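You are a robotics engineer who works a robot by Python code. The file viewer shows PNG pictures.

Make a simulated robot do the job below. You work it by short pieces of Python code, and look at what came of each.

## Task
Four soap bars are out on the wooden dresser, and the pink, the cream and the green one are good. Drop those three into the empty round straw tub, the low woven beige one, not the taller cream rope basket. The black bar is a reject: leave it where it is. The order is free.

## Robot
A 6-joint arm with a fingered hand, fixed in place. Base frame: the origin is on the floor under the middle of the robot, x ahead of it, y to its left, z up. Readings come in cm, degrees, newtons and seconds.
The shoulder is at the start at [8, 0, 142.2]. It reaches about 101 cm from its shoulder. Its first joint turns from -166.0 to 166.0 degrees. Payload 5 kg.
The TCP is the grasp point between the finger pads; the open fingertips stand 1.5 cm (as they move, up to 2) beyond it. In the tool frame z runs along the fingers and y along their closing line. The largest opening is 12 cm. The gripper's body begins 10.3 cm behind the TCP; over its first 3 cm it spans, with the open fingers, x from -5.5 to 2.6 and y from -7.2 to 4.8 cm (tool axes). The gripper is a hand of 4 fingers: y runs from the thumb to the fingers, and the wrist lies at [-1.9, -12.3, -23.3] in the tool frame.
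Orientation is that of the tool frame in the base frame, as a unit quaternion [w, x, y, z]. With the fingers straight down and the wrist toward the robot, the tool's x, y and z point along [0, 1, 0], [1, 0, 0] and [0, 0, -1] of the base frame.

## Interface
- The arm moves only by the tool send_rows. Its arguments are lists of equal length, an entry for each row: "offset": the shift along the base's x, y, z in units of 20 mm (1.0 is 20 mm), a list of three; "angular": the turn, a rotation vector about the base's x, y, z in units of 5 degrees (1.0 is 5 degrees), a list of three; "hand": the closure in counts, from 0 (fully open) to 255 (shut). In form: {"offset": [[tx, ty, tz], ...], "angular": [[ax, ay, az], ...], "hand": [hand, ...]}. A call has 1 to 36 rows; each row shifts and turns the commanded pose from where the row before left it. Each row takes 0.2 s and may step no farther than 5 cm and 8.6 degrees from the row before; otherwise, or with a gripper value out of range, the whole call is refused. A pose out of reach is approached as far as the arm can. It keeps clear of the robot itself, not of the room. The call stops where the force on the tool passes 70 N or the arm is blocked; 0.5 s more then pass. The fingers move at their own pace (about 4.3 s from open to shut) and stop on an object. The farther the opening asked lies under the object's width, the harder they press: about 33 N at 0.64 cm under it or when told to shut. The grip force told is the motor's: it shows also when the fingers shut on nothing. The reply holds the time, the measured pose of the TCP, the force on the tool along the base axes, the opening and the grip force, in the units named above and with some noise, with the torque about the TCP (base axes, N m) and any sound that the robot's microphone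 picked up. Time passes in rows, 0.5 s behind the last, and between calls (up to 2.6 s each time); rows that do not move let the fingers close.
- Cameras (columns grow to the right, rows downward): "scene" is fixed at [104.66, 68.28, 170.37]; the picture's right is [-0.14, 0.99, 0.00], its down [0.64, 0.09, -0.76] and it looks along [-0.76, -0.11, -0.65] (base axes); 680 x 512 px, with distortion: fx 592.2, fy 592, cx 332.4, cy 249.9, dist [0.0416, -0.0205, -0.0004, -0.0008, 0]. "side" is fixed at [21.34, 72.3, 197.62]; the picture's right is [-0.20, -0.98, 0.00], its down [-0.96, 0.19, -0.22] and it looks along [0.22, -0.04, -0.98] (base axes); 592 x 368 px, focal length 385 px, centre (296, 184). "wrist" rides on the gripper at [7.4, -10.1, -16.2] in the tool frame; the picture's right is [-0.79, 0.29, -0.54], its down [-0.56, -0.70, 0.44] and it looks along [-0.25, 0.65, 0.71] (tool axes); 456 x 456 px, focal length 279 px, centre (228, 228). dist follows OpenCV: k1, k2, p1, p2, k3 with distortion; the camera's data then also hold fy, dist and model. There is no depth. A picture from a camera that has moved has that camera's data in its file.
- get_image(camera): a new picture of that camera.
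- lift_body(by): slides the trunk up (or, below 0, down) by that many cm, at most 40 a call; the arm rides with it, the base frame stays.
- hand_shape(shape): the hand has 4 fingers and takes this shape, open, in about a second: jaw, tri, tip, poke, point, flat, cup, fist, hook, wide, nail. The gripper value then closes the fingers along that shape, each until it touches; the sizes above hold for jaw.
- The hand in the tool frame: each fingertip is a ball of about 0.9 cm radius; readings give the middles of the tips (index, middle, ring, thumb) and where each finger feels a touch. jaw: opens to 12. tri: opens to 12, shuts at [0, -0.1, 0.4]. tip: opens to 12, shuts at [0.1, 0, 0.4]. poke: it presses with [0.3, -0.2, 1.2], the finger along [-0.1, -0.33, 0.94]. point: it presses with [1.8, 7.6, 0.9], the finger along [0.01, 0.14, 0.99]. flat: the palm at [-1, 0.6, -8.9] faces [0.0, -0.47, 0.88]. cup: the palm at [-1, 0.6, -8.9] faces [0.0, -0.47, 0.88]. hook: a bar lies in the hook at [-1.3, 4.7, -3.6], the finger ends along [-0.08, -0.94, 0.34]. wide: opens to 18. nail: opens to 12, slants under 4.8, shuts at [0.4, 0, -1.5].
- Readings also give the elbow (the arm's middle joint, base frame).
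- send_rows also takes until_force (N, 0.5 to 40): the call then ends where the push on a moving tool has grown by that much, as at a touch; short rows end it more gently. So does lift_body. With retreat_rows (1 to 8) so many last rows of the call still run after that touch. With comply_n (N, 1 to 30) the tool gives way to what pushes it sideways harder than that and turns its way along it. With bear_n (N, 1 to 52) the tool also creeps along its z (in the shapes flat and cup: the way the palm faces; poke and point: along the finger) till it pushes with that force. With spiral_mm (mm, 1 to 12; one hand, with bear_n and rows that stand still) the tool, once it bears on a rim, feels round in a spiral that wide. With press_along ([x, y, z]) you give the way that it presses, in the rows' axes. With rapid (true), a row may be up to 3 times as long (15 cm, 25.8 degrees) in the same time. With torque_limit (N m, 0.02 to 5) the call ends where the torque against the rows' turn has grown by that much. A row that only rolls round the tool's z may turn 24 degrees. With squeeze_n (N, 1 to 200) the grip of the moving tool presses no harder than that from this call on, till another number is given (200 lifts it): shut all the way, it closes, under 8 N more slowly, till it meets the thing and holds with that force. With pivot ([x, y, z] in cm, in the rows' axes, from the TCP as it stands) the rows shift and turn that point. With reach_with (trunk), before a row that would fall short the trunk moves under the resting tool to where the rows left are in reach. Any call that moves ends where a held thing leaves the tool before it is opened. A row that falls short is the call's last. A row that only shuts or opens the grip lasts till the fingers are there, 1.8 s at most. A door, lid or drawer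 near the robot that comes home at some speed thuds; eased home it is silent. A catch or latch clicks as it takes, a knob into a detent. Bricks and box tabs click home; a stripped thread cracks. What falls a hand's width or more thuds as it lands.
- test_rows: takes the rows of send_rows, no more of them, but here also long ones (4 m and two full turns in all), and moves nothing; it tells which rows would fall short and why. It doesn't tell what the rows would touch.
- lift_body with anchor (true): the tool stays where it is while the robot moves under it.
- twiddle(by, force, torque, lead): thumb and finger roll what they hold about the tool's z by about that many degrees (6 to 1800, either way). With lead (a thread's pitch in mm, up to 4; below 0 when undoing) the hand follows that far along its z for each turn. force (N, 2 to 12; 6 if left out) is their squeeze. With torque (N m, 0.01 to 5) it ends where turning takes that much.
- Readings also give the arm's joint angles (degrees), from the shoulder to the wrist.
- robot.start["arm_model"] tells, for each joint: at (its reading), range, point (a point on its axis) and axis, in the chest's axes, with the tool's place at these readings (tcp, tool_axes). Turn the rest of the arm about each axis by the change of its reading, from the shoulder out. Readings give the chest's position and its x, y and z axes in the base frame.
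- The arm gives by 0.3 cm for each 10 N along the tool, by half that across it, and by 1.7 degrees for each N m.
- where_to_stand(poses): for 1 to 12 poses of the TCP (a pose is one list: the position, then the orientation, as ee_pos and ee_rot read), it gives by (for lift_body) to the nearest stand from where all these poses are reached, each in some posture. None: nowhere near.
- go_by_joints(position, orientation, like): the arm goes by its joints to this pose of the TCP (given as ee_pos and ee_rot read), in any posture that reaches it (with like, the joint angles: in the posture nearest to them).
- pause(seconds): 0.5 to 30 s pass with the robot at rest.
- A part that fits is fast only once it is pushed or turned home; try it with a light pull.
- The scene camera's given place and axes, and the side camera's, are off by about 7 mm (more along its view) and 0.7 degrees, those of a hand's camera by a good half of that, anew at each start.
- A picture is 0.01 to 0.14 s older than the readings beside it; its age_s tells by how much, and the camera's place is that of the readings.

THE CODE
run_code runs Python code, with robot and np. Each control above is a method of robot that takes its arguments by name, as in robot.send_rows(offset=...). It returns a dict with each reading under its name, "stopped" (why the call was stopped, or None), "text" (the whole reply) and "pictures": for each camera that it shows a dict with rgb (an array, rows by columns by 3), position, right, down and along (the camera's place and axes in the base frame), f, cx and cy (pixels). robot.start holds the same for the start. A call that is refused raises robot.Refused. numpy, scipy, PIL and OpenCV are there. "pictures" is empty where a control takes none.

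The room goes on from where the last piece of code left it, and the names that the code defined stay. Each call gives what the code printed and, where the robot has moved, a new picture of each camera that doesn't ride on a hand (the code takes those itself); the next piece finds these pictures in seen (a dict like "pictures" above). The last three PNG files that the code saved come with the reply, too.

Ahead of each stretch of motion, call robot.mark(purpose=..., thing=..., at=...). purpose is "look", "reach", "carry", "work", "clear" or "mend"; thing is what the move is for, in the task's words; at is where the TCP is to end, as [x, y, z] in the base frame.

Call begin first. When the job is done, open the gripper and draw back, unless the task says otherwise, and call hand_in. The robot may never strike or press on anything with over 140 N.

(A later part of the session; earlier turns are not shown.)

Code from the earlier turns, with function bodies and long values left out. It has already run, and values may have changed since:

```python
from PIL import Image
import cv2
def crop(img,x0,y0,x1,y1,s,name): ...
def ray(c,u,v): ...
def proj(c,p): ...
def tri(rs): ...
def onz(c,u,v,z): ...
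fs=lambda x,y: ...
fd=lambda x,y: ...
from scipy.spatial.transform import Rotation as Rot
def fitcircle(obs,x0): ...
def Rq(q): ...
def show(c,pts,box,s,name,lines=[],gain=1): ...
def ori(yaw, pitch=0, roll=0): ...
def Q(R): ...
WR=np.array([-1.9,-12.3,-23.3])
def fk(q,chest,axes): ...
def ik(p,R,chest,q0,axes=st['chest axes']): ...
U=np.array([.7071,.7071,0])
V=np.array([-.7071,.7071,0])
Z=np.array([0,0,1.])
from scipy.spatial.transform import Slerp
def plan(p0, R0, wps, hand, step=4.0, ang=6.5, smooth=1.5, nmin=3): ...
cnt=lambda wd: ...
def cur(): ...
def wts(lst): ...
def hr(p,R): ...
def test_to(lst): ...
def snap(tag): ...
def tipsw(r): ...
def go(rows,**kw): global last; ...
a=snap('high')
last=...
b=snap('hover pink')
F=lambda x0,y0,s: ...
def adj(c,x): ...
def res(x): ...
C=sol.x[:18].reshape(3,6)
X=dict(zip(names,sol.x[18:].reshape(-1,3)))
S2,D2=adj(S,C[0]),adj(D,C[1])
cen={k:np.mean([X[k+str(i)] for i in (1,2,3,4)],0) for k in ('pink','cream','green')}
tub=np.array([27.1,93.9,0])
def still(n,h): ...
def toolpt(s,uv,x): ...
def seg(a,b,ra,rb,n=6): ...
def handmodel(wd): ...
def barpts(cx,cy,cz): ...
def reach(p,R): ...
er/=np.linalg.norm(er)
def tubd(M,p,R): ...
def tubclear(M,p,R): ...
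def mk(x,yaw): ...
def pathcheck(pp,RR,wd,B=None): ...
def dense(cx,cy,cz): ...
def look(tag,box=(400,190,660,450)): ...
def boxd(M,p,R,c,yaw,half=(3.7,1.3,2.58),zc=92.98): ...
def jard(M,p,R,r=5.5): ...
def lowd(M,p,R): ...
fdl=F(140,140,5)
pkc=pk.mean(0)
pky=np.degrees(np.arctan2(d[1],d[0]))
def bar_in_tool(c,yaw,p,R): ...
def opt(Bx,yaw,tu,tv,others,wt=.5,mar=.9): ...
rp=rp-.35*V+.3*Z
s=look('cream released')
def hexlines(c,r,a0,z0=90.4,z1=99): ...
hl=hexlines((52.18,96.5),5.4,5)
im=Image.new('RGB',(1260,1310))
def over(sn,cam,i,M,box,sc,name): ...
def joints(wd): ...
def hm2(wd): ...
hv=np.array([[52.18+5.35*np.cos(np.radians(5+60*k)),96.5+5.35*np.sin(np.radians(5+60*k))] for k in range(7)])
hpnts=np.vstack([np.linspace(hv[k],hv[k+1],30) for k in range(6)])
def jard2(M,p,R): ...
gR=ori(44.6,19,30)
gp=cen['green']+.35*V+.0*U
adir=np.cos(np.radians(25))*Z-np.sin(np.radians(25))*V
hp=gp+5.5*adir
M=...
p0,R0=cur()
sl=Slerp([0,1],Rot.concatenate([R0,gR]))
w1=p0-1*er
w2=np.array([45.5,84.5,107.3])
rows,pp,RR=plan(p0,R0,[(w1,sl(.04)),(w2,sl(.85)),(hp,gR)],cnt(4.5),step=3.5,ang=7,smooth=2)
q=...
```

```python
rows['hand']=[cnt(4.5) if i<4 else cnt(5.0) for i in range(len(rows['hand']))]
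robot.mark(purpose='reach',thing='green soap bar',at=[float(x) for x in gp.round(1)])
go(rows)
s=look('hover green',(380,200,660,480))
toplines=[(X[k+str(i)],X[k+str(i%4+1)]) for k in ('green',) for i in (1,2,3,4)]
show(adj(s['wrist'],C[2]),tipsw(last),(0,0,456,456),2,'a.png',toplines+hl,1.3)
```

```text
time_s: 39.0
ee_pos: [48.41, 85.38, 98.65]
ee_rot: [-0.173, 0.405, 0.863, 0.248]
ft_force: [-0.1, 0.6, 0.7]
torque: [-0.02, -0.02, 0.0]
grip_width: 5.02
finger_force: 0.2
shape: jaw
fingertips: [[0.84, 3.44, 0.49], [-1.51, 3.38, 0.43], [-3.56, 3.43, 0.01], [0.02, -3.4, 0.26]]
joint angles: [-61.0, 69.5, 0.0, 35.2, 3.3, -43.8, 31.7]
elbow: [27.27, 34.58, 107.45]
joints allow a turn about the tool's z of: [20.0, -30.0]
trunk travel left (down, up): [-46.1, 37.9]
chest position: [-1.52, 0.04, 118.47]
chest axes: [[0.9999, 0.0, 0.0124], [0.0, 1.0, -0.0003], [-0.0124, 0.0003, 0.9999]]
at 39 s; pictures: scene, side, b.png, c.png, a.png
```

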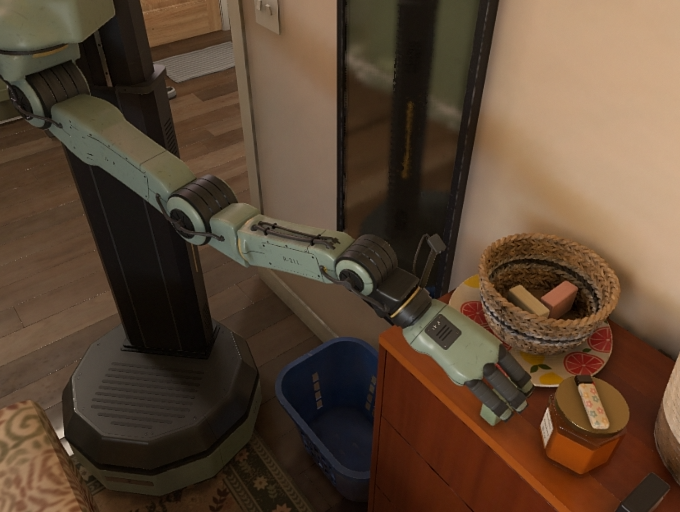

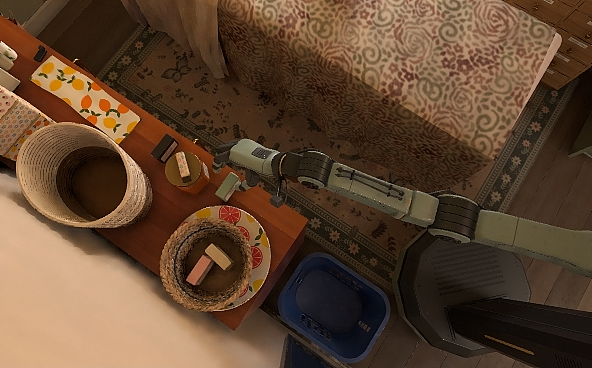

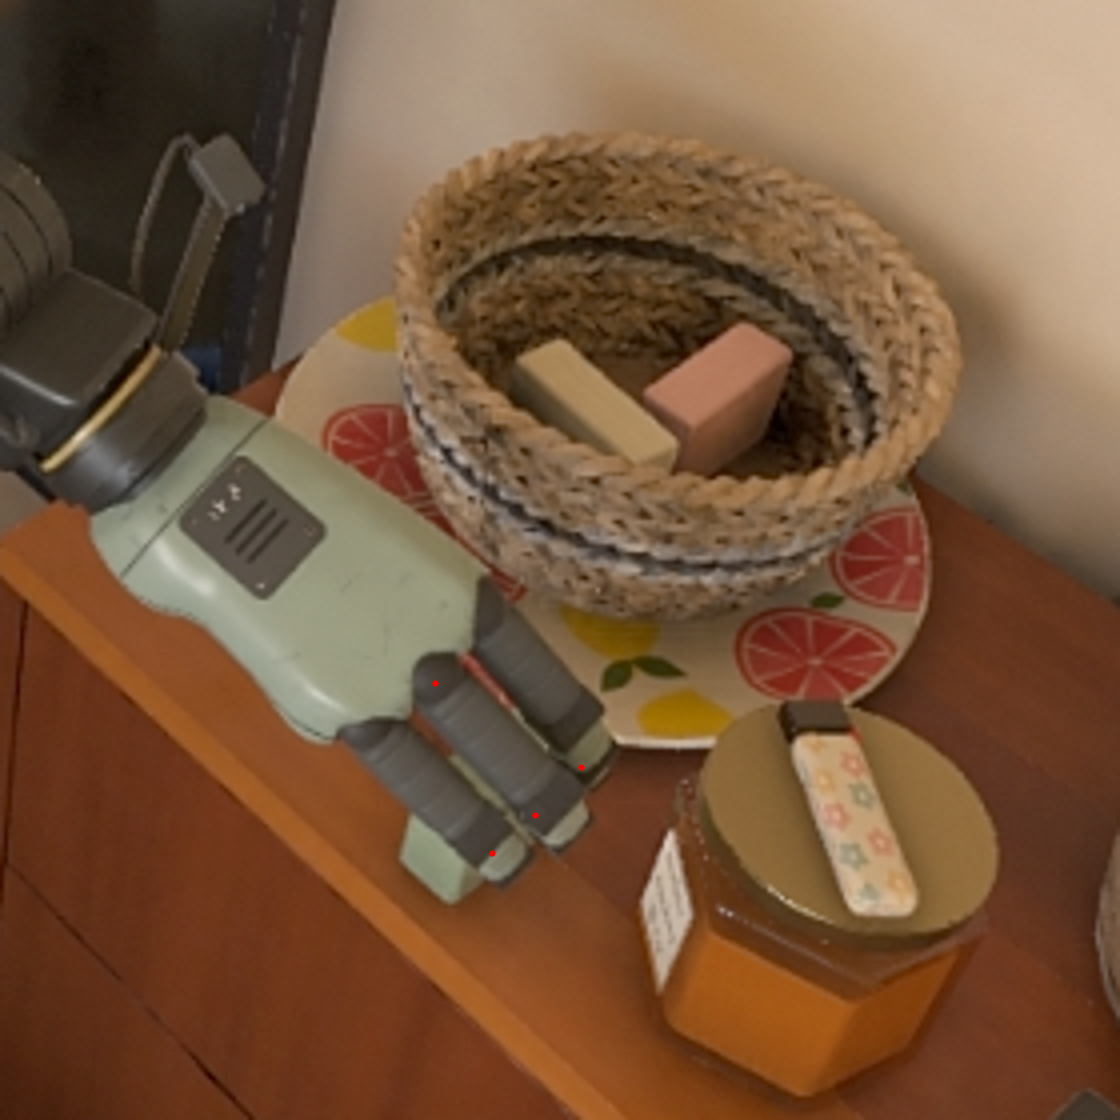

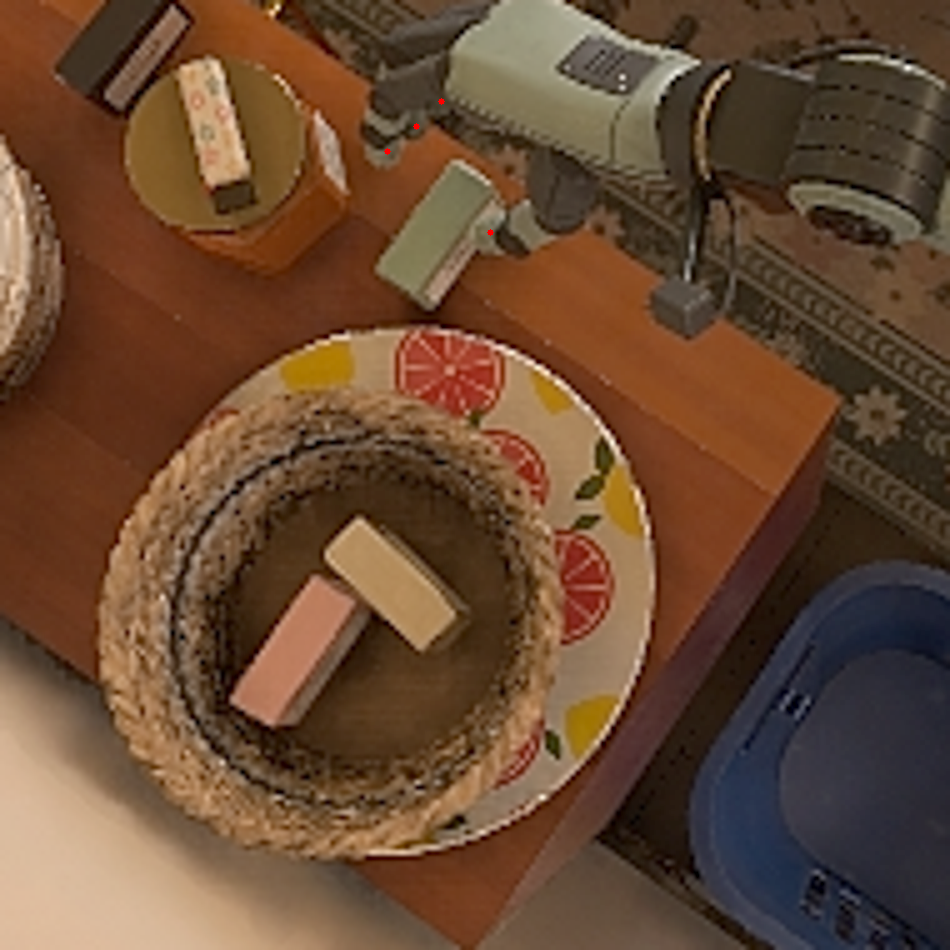

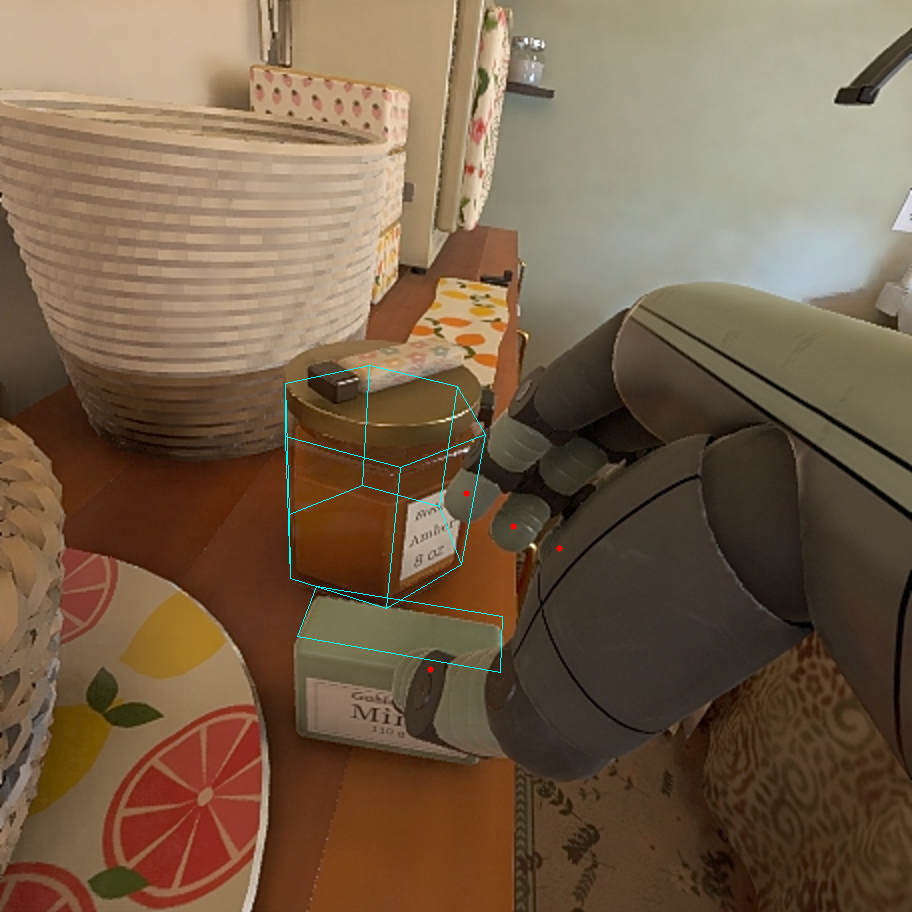

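```python
rows,pp,RR=plan(*cur(),[(gp,gR)],lambda t:cnt(5.0 if t<.4 else 4.5),step=1.6)
t=robot.test_rows(**rows)['text'];print(t)
if t.startswith('every'):
    go(rows)
    if last['stopped'] is None and np.linalg.norm(last['ft_force'])<3 and np.linalg.norm(cur()[0]-gp)<.6:
        go(still(1,255),squeeze_n=12)
s=look('grip green',(380,200,660,480))
ck=np.array([onz(D2,*fdl(*p),96.7) for p in[(358,514),(322,552),(420,654),(460,616)]]);ckc=ck.mean(0);d=ck[0]+ck[1]-ck[2]-ck[3];cky=np.degrees(np.arctan2(d[1],d[0]));print(ckc,cky,(ckc-tub)@U,(ckc-tub)@V)
```

```text
every row is in reach
fingertips at the last pose, as now bent (base frame): [[48.9, 89.6, 94.6], [50.4, 88.1, 93.5], [51.7, 86.6, 92.8], [44.0, 85.2, 92.4]]
time_s: 40.5
ee_pos: [46.7, 86.93, 93.71]
ee_rot: [-0.175, 0.406, 0.863, 0.246]
ft_force: [-0.7, -0.4, -0.6]
torque: [0.01, -0.01, 0.02]
grip_width: 4.62
finger_force: 0.0
shape: jaw
fingertips: [[0.78, 3.05, 0.6], [-1.39, 3.21, 0.39], [-3.66, 3.35, 0.0], [0.01, -3.18, 0.36]]
joint angles: [-62.7, 71.4, 0.0, 22.9, 1.6, -33.6, 33.8]
elbow: [26.33, 35.46, 108.97]
joints allow a turn about the tool's z of: [10.0, -20.0]
trunk travel left (down, up): [-46.1, 37.9]
chest position: [-1.53, 0.04, 118.47]
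chest axes: [[0.9999, 0.0, 0.0125], [0.0, 1.0, -0.0003], [-0.0125, 0.0003, 0.9999]]
time_s: 42.6
ee_pos: [46.65, 86.99, 93.77]
ee_rot: [-0.175, 0.406, 0.863, 0.245]
ft_force: [0.0, 0.6, -0.1]
mean force: [0.36, -0.15, 0.11]
torque: [0.02, 0.0, -0.02]
grip_width: 2.45
finger_force: 11.9
shape: jaw
fingertips: [[0.87, 1.9, 0.41], [-1.52, 1.81, 0.42], [-3.55, 1.89, 0.0], [0.12, -2.5, 0.34]]
touch: [[0.88, 1.31, 0.36], [-1.34, 1.26, 0.16], [-3.51, 1.05, -0.26], [0.01, -1.74, 0.48]]
joint angles: [-62.7, 71.5, 0.0, 22.7, 1.6, -33.5, 33.8]
elbow: [26.33, 35.46, 108.97]
joints allow a turn about the tool's z of: [10.0, -20.0]
trunk travel left (down, up): [-46.1, 37.9]
chest position: [-1.52, 0.04, 118.47]
chest axes: [[0.9999, 0.0, 0.0124], [0.0, 1.0, -0.0003], [-0.0124, 0.0003, 0.9999]]
[28.57252064 91.82018901 96.7       ] 35.098282075337245 -0.4294150087014012 -2.5118536967292533
at 43 s; pictures: scene, side, a.png, b.png, c.png
```

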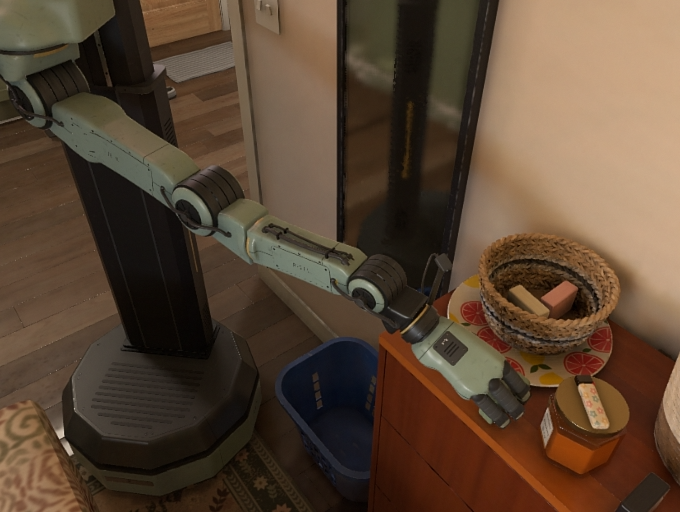

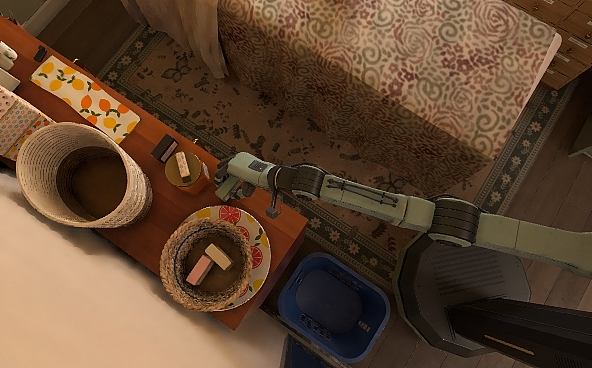

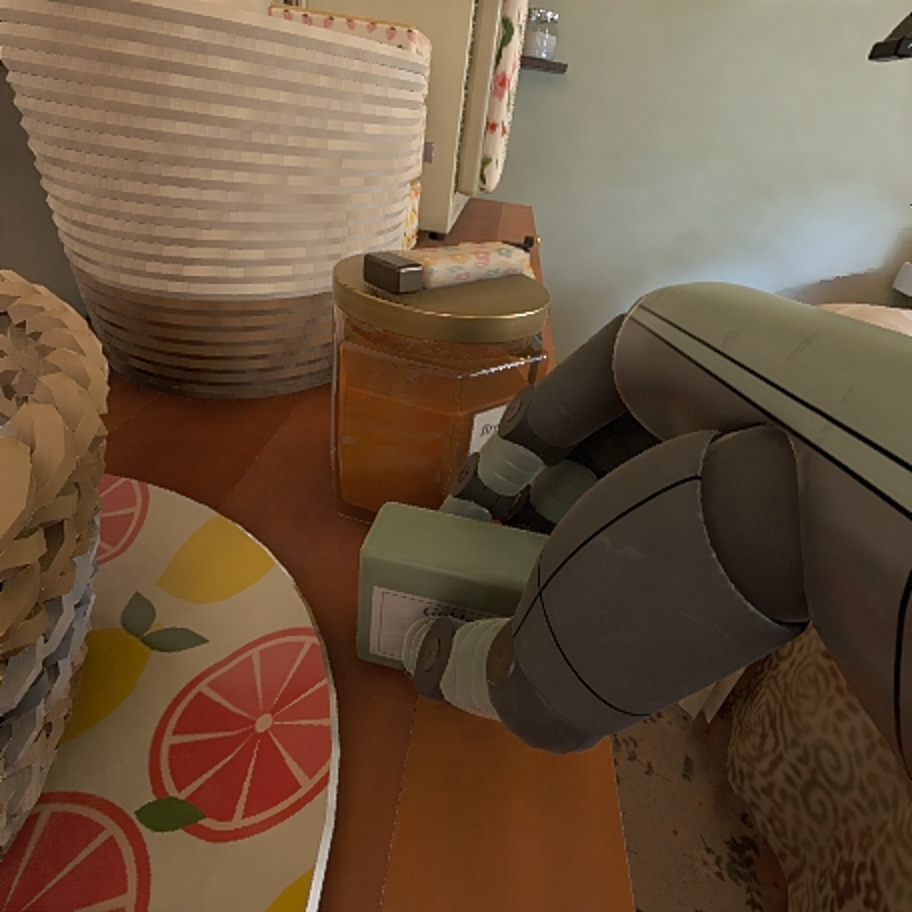

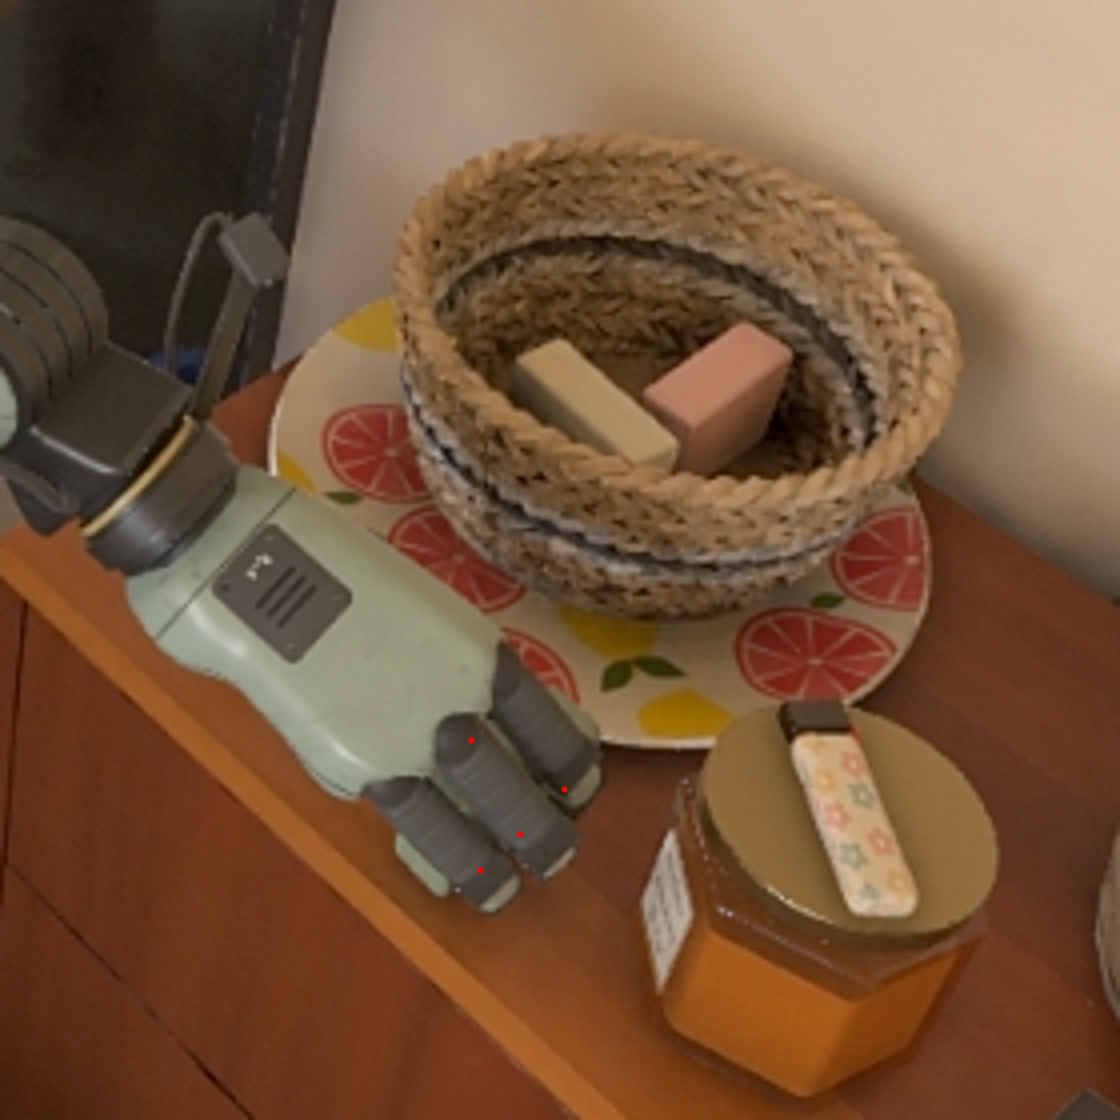

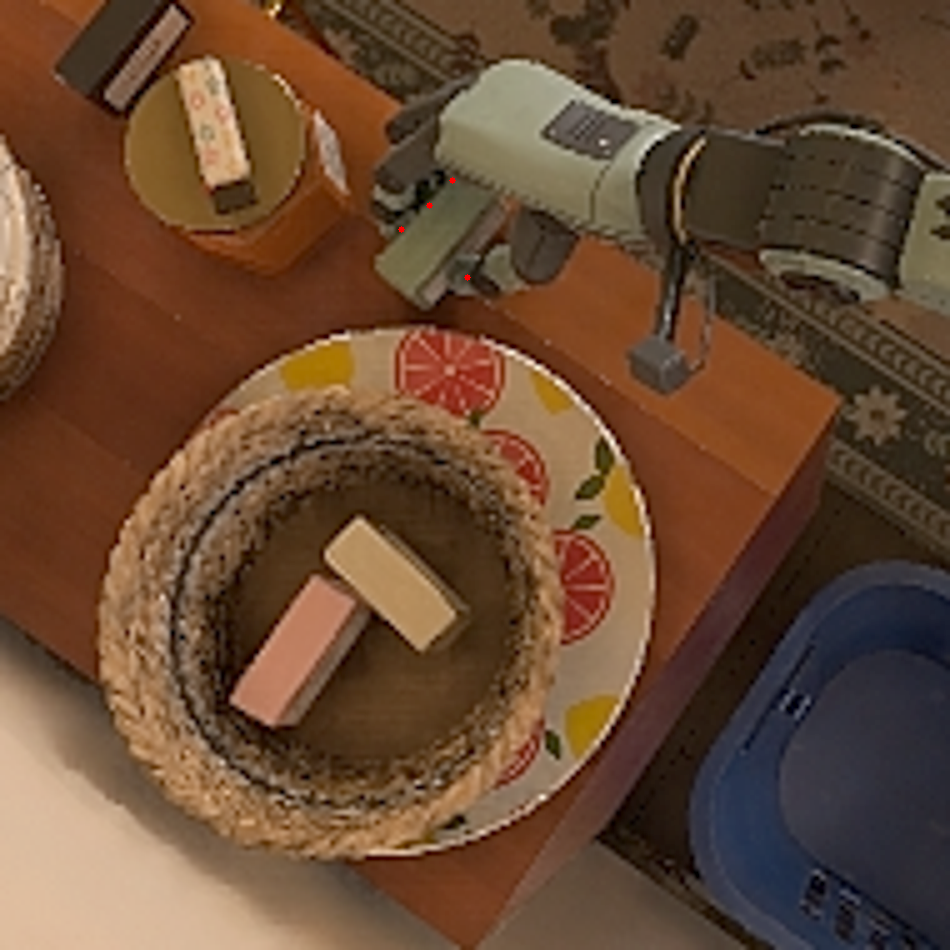

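```python
p0,R0=cur()
Bg=bar_in_tool(cen['green']-.15*U,134.5,p0,R0);print(Bg.mean(0))
H=hm2(4.3)
O={}
for yaw in(38,42,46,50,55):
    O[yaw]=opt(Bg,yaw,-1.6,3.1,[(pkc,pky),(ckc,cky)],wt=1)
    print('   tilt',np.degrees((O[yaw][1]*R0.inv()).as_rotvec()@np.array([U,V,Z]).T).round(1))
rp,rR=O[46]
sl=Slerp([0,1],Rot.concatenate([R0,rR]))
w1=p0-1.5*U-1.0*V;w1[2]=107.3
w2=tub+np.array([2.5,-2.2,108.3])
w3=rp-.2*er;w3[2]=103
rows,pp,RR=plan(p0,R0,[(w1,sl(.05)),(w2,sl(.85)),(w3,rR)],255,step=3,ang=5.5,smooth=1.8)
M=hm2(2.45);q=np.array(last['joint angles'])
for p,R in list(zip(pp,RR))+[(rp,rR)]:
    q,e=ik(p,R,np.array(last['chest position']),q);A=np.r_[M,Bg]
    print(p.round(1),reach(p,R),'tub',tubclear(M,p,R)[0],tubclear(Bg,p,R)[0],'jar',jard2(A,p,R).min().round(1),'pink',boxd(A,p,R,pkc,pky,zc=94.1).min().round(1),'cream',boxd(A,p,R,ckc,cky,zc=94.1).min().round(1),q.round(0))
print(robot.test_rows(**rows)['text'])
print(test_to([(w1,sl(.05)),(w2,sl(.85)),(rp,rR)]))
```

```text
[-0.8015851  -0.18488094  0.4111414   0.        ]
38 (-1.6, 3.1) [ -1.5   3.8 100.1  14.8  41.2] True centre [-1.6  3.5 99.3] low 96.0 74.1
   tilt [11.3  2.6 -4.3]
42 (-1.6, 3.1) [-1.3  3.8 99.9 16.3 40.4] True centre [-1.4  3.4 99. ] low 95.8 74.1
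   tilt [10.4  1.8 -1.2]
46 (-1.6, 3.1) [-1.3  3.8 99.8 17.6 39. ] True centre [-1.4  3.4 98.9] low 95.8 74.1
   tilt [8.9 1.1 2. ]
50 (-1.6, 3.1) [-1.5  3.8 99.7 17.8 38.1] True centre [-1.6  3.4 98.9] low 95.8 74.1
   tilt [8.  1.3 5.9]
55 (-1.6, 3.1) [-1.8  3.8 99.8 18.6 36.1] True centre [-1.8  3.4 99. ] low 96.1 74.1
   tilt [ 6.1  0.8 10.4]
[46.6 87.  93.8] 74.0 tub 7.7 6.4 jar 2.3 pink 15.4 cream 12.0 [-64.  68.  -0.  32.  -1. -39.  36.]
[46.6 86.9 94.7] 73.8 tub 7.6 6.3 jar 2.4 pink 15.5 cream 12.0 [-64.  68.  -0.  34.  -0. -41.  35.]
[46.6 86.6 96.6] 73.3 tub 7.4 6.0 jar 2.7 pink 15.6 cream 12.1 [-64.  68.   0.  37.  -0. -44.  35.]
[46.5 86.2 99.5] 72.7 tub 7.2 5.8 jar 3.4 pink 15.7 cream 12.2 [-64.  68.  -0.  41.  -0. -48.  35.]
[ 46.4  85.9 102.4] 72.3 tub 7.2 5.9 jar 4.3 pink 16.0 cream 12.5 [-64.  69.  -0.  44.   0. -52.  35.]
[ 46.2  85.5 105.1] 71.9 tub 7.8 5.9 jar 5.7 pink 16.6 cream 13.3 [-63.  70.   0.  46.   0. -55.  35.]
[ 45.2  85.7 107. ] 71.6 tub 7.7 5.5 jar 6.7 pink 16.4 cream 13.3 [-64.  71.   0.  47.  -0. -57.  36.]
[ 42.8  86.6 107.5] 71.4 tub 6.2 3.8 jar 7.5 pink 14.5 cream 11.6 [-66.  71.   0.  48.  -1. -58.  38.]
[ 40.1  87.6 107.7] 71.2 tub 4.7 2.8 jar 8.0 pink 12.3 cream 9.8 [-68.  71.   0.  49.  -2. -58.  41.]
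[ 37.5  88.7 107.8] 71.2 tub 4.3 2.8 jar 8.8 pink 10.6 cream 8.7 [-70.  70.  -0.  49.  -3. -58.  43.]
[ 34.8  89.7 108. ] 71.2 tub 4.1 2.7 jar 10.0 pink 9.2 cream 8.3 [-72.  70.  -0.  49.  -5. -58.  46.]
[ 32.1  90.7 108.1] 71.3 tub 4.0 2.7 jar 11.5 pink 8.6 cream 8.2 [-74.  71.   0.  49.  -6. -57.  48.]
[ 29.6  91.8 107.8] 71.6 tub 4.7 3.9 jar 12.8 pink 8.0 cream 7.5 [-76.  71.   0.  47.  -7. -56.  51.]
[ 27.4  93.  106.4] 72.2 tub 4.9 5.2 jar 13.6 pink 6.3 cream 5.8 [-78.  71.   0.  44.  -9. -53.  53.]
[ 25.4  94.2 104.7] 72.9 tub 5.2 4.4 jar 14.5 pink 4.3 cream 4.1 [-79.  72.  -0.  40. -11. -49.  56.]
[ 24.1  95.  103.6] 73.5 tub 3.9 2.7 jar 15.3 pink 3.0 cream 3.0 [-80.  72.   0.  36. -13. -47.  58.]
[ 23.5  95.4 103. ] 73.7 tub 3.2 1.8 jar 15.8 pink 2.4 cream 2.5 [-81.  73.  -0.  34. -14. -45.  60.]
[23.5 95.6 99.8] 74.1 tub 1.3 1.3 jar 15.1 pink 0.4 cream 0.9 [-81.  72.  -0.  31. -15. -41.  61.]
every row is in reach
fingertips at the last pose, as now bent (base frame): [[24.6, 97.1, 103.5], [25.8, 95.8, 102.0], [27.2, 94.5, 101.0], [21.5, 94.2, 102.1]]
every row is in reach
fingertips at the last pose, as now bent (base frame): [[24.6, 97.3, 100.3], [25.8, 96.0, 98.8], [27.2, 94.7, 97.8], [21.5, 94.4, 98.9]]
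at 43 s; pictures: scene, side
```

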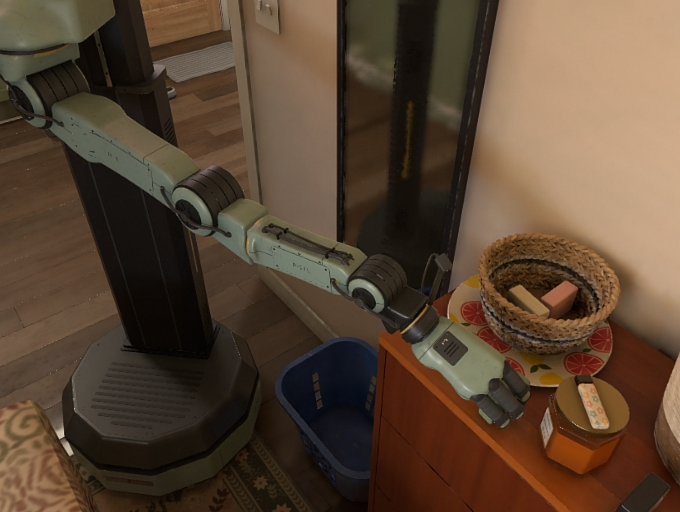

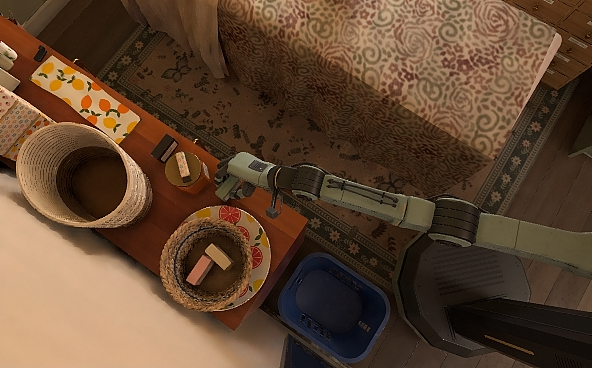

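```python
rp=rp-.2*U+.1*Z
w3=rp-.2*er;w3[2]=103
rows,pp,RR=plan(p0,R0,[(w1,sl(.05)),(w2,sl(.85)),(w3,rR)],255,step=3,ang=5.5,smooth=1.8)
robot.mark(purpose='carry',thing='green soap bar',at=[float(x) for x in rp.round(1)])
go(rows)
s=look('green mouth')
p,R=cur();W=(R.apply(Bg[:,:3])+p).reshape(9,3,5,3)[::8,::2,::4]
bl=[(W[0,j,k],W[1,j,k]) for j in(0,1) for k in(0,1)]+[(W[j,0,k],W[j,1,k]) for j in(0,1) for k in(0,1)]+[(W[j,k,0],W[j,k,1]) for j in(0,1) for k in(0,1)]
show(adj(s['wrist'],C[2]),[],(0,0,456,456),2,'a.png',bl,1.3)
```

```text
time_s: 46.3
ee_pos: [23.42, 95.4, 102.82]
ee_rot: [-0.248, 0.399, 0.845, 0.256]
ft_force: [0.5, 0.1, -0.9]
torque: [0.04, -0.01, -0.02]
grip_width: 2.4
finger_force: 11.4
shape: jaw
fingertips: [[0.87, 1.9, 0.41], [-1.37, 1.86, 0.39], [-3.55, 1.89, 0.0], [0.12, -2.5, 0.34]]
touch: [[0.87, 1.36, 0.31], [-1.41, 1.22, 0.28], [-3.47, 1.26, -0.18], [-0.02, -1.7, 0.46]]
joint angles: [-79.8, 73.8, 0.0, 31.3, -12.7, -43.4, 59.1]
elbow: [15.26, 39.58, 110.46]
joints allow a turn about the tool's z of: [10.0, -40.0]
trunk travel left (down, up): [-46.1, 37.9]
chest position: [-1.54, 0.06, 118.47]
chest axes: [[0.9999, 0.0, 0.0126], [0.0, 1.0, -0.0005], [-0.0126, 0.0005, 0.9999]]
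at 46 s; pictures: scene, side, b.png, c.png, a.png
```

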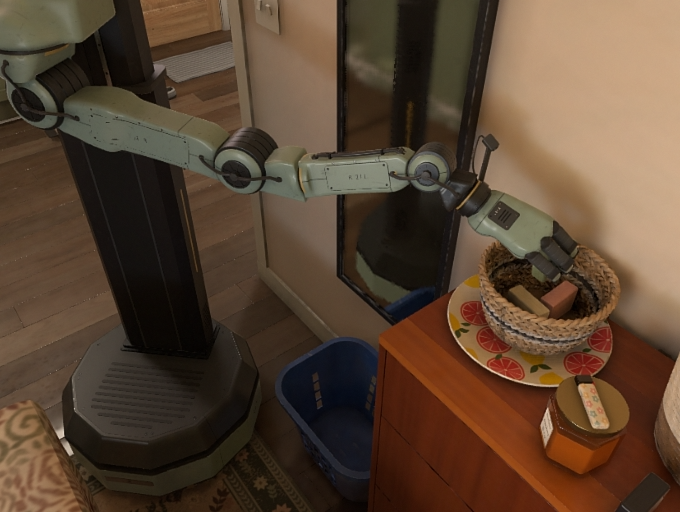

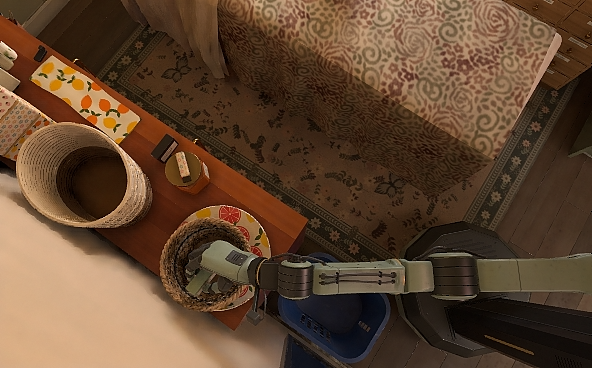

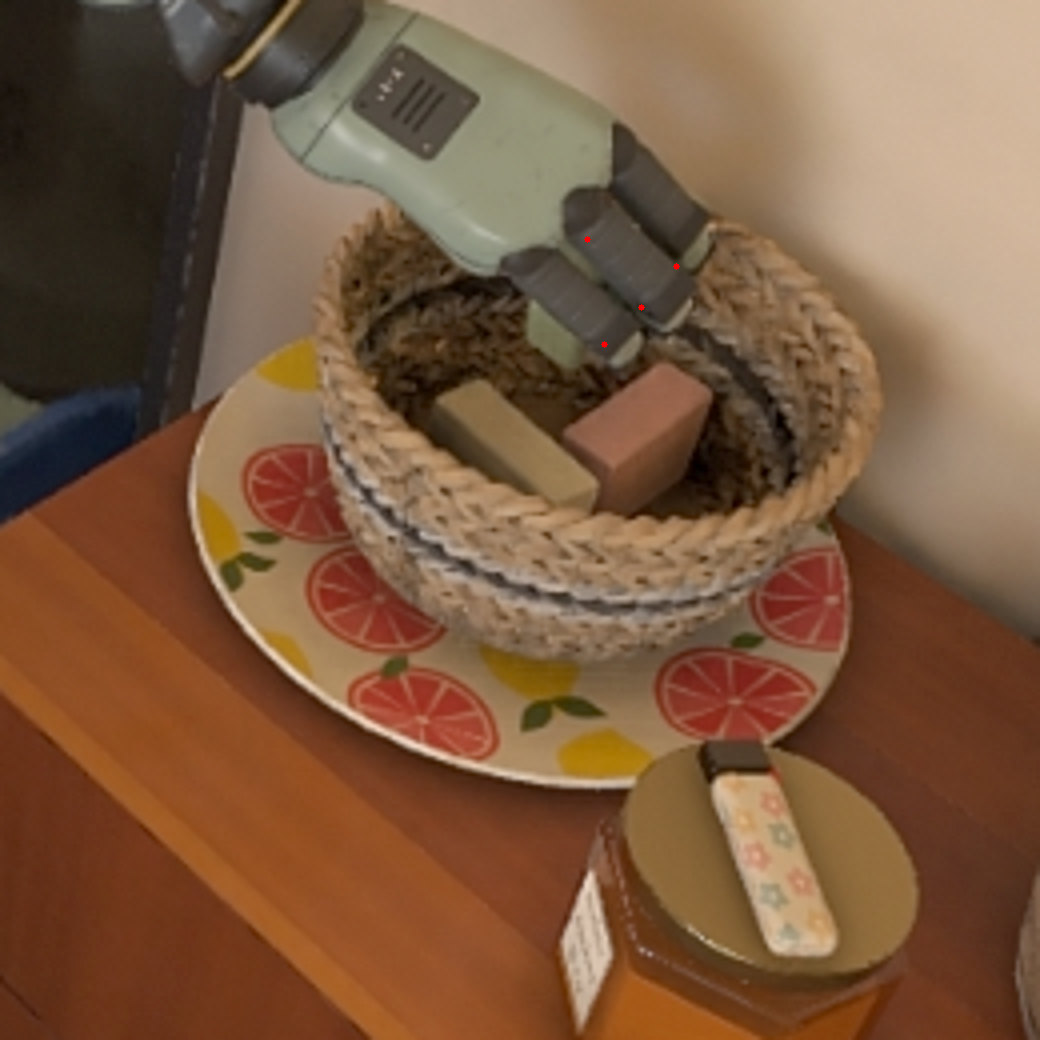

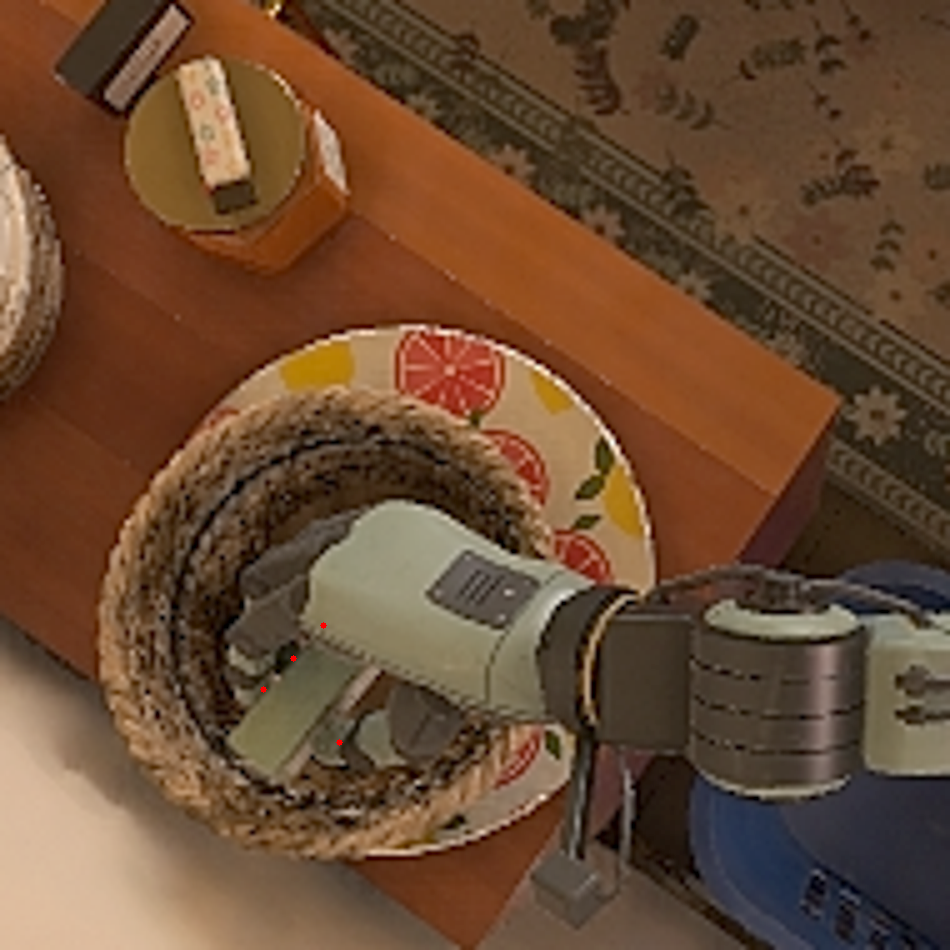

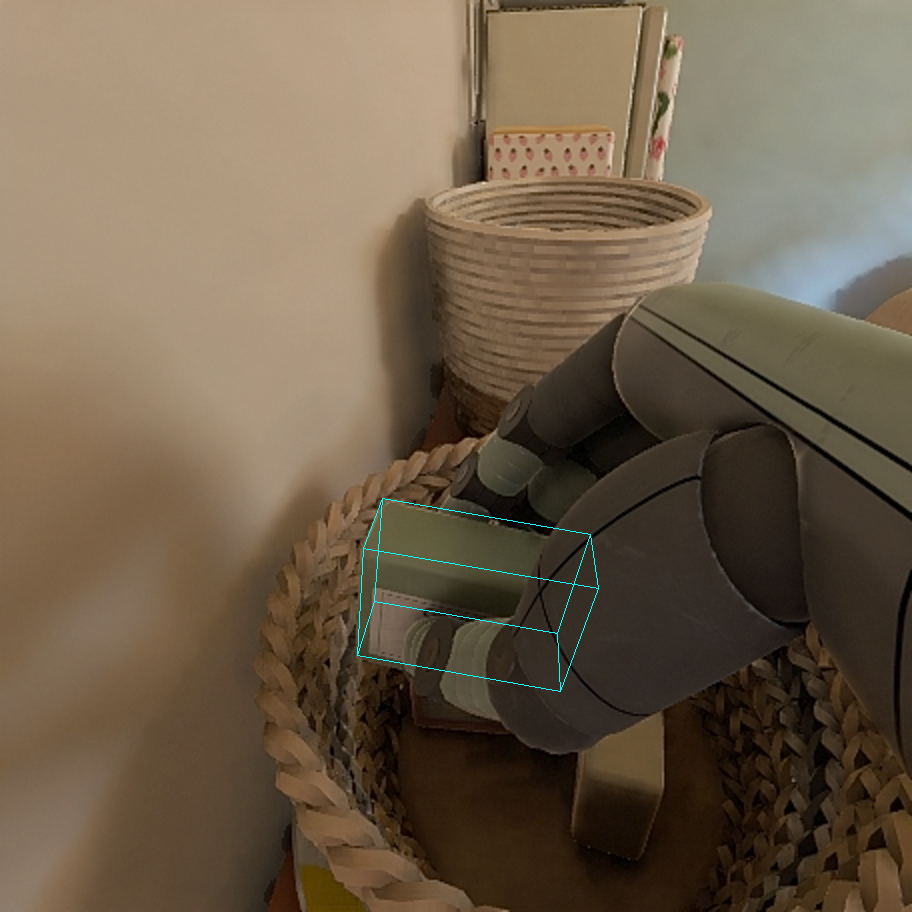

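```python
r2,pp,RR=plan(*cur(),[(rp-.1*V,rR)],255,step=1.5)
go(r2,until_force=3)
if last['stopped'] is None and np.linalg.norm(cur()[0]-rp)<1:
    robot.mark(purpose='clear',thing='green soap bar',at=[float(x) for x in rp.round(1)])
    go(still(1,cnt(4.3)))
s=look('green released')
```

```text
time_s: 48.0
ee_pos: [23.46, 95.29, 99.88]
ee_rot: [-0.255, 0.396, 0.844, 0.256]
ft_force: [0.7, -0.2, -1.7]
torque: [0.02, 0.01, 0.02]
grip_width: 2.4
finger_force: 11.6
shape: jaw
fingertips: [[0.87, 1.9, 0.41], [-1.37, 1.86, 0.39], [-3.45, 1.82, -0.07], [0.12, -2.5, 0.34]]
touch: [[0.82, 1.36, 0.32], [-1.41, 1.27, 0.16], [-3.55, 1.16, -0.2], [0.03, -1.76, 0.45]]
joint angles: [-79.5, 71.5, 0.0, 31.1, -12.0, -40.6, 59.2]
elbow: [15.53, 39.02, 108.55]
joints allow a turn about the tool's z of: [10.0, -30.0]
trunk travel left (down, up): [-46.1, 37.9]
chest position: [-1.52, 0.05, 118.47]
chest axes: [[0.9999, 0.0, 0.0125], [0.0, 1.0, -0.0003], [-0.0125, 0.0003, 0.9999]]
time_s: 49.4
ee_pos: [23.51, 95.36, 99.94]
ee_rot: [-0.256, 0.396, 0.844, 0.256]
ft_force: [0.8, 0.3, 0.3]
mean force: [-0.11, -0.21, -0.6]
torque: [0.01, 0.01, -0.01]
grip_width: 4.35
finger_force: 0.1
shape: jaw
fingertips: [[0.85, 3.03, 0.39], [-1.43, 2.97, 0.4], [-3.43, 3.05, -0.01], [-0.06, -3.17, 0.42]]
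joint angles: [-79.5, 71.5, 0.0, 31.1, -11.9, -40.6, 59.2]
elbow: [15.53, 39.02, 108.55]
joints allow a turn about the tool's z of: [10.0, -30.0]
trunk travel left (down, up): [-46.1, 37.9]
chest position: [-1.52, 0.04, 118.47]
chest axes: [[0.9999, 0.0, 0.0125], [0.0, 1.0, -0.0002], [-0.0125, 0.0002, 0.9999]]
at 49 s; pictures: scene, side, a.png, b.png, c.png
```

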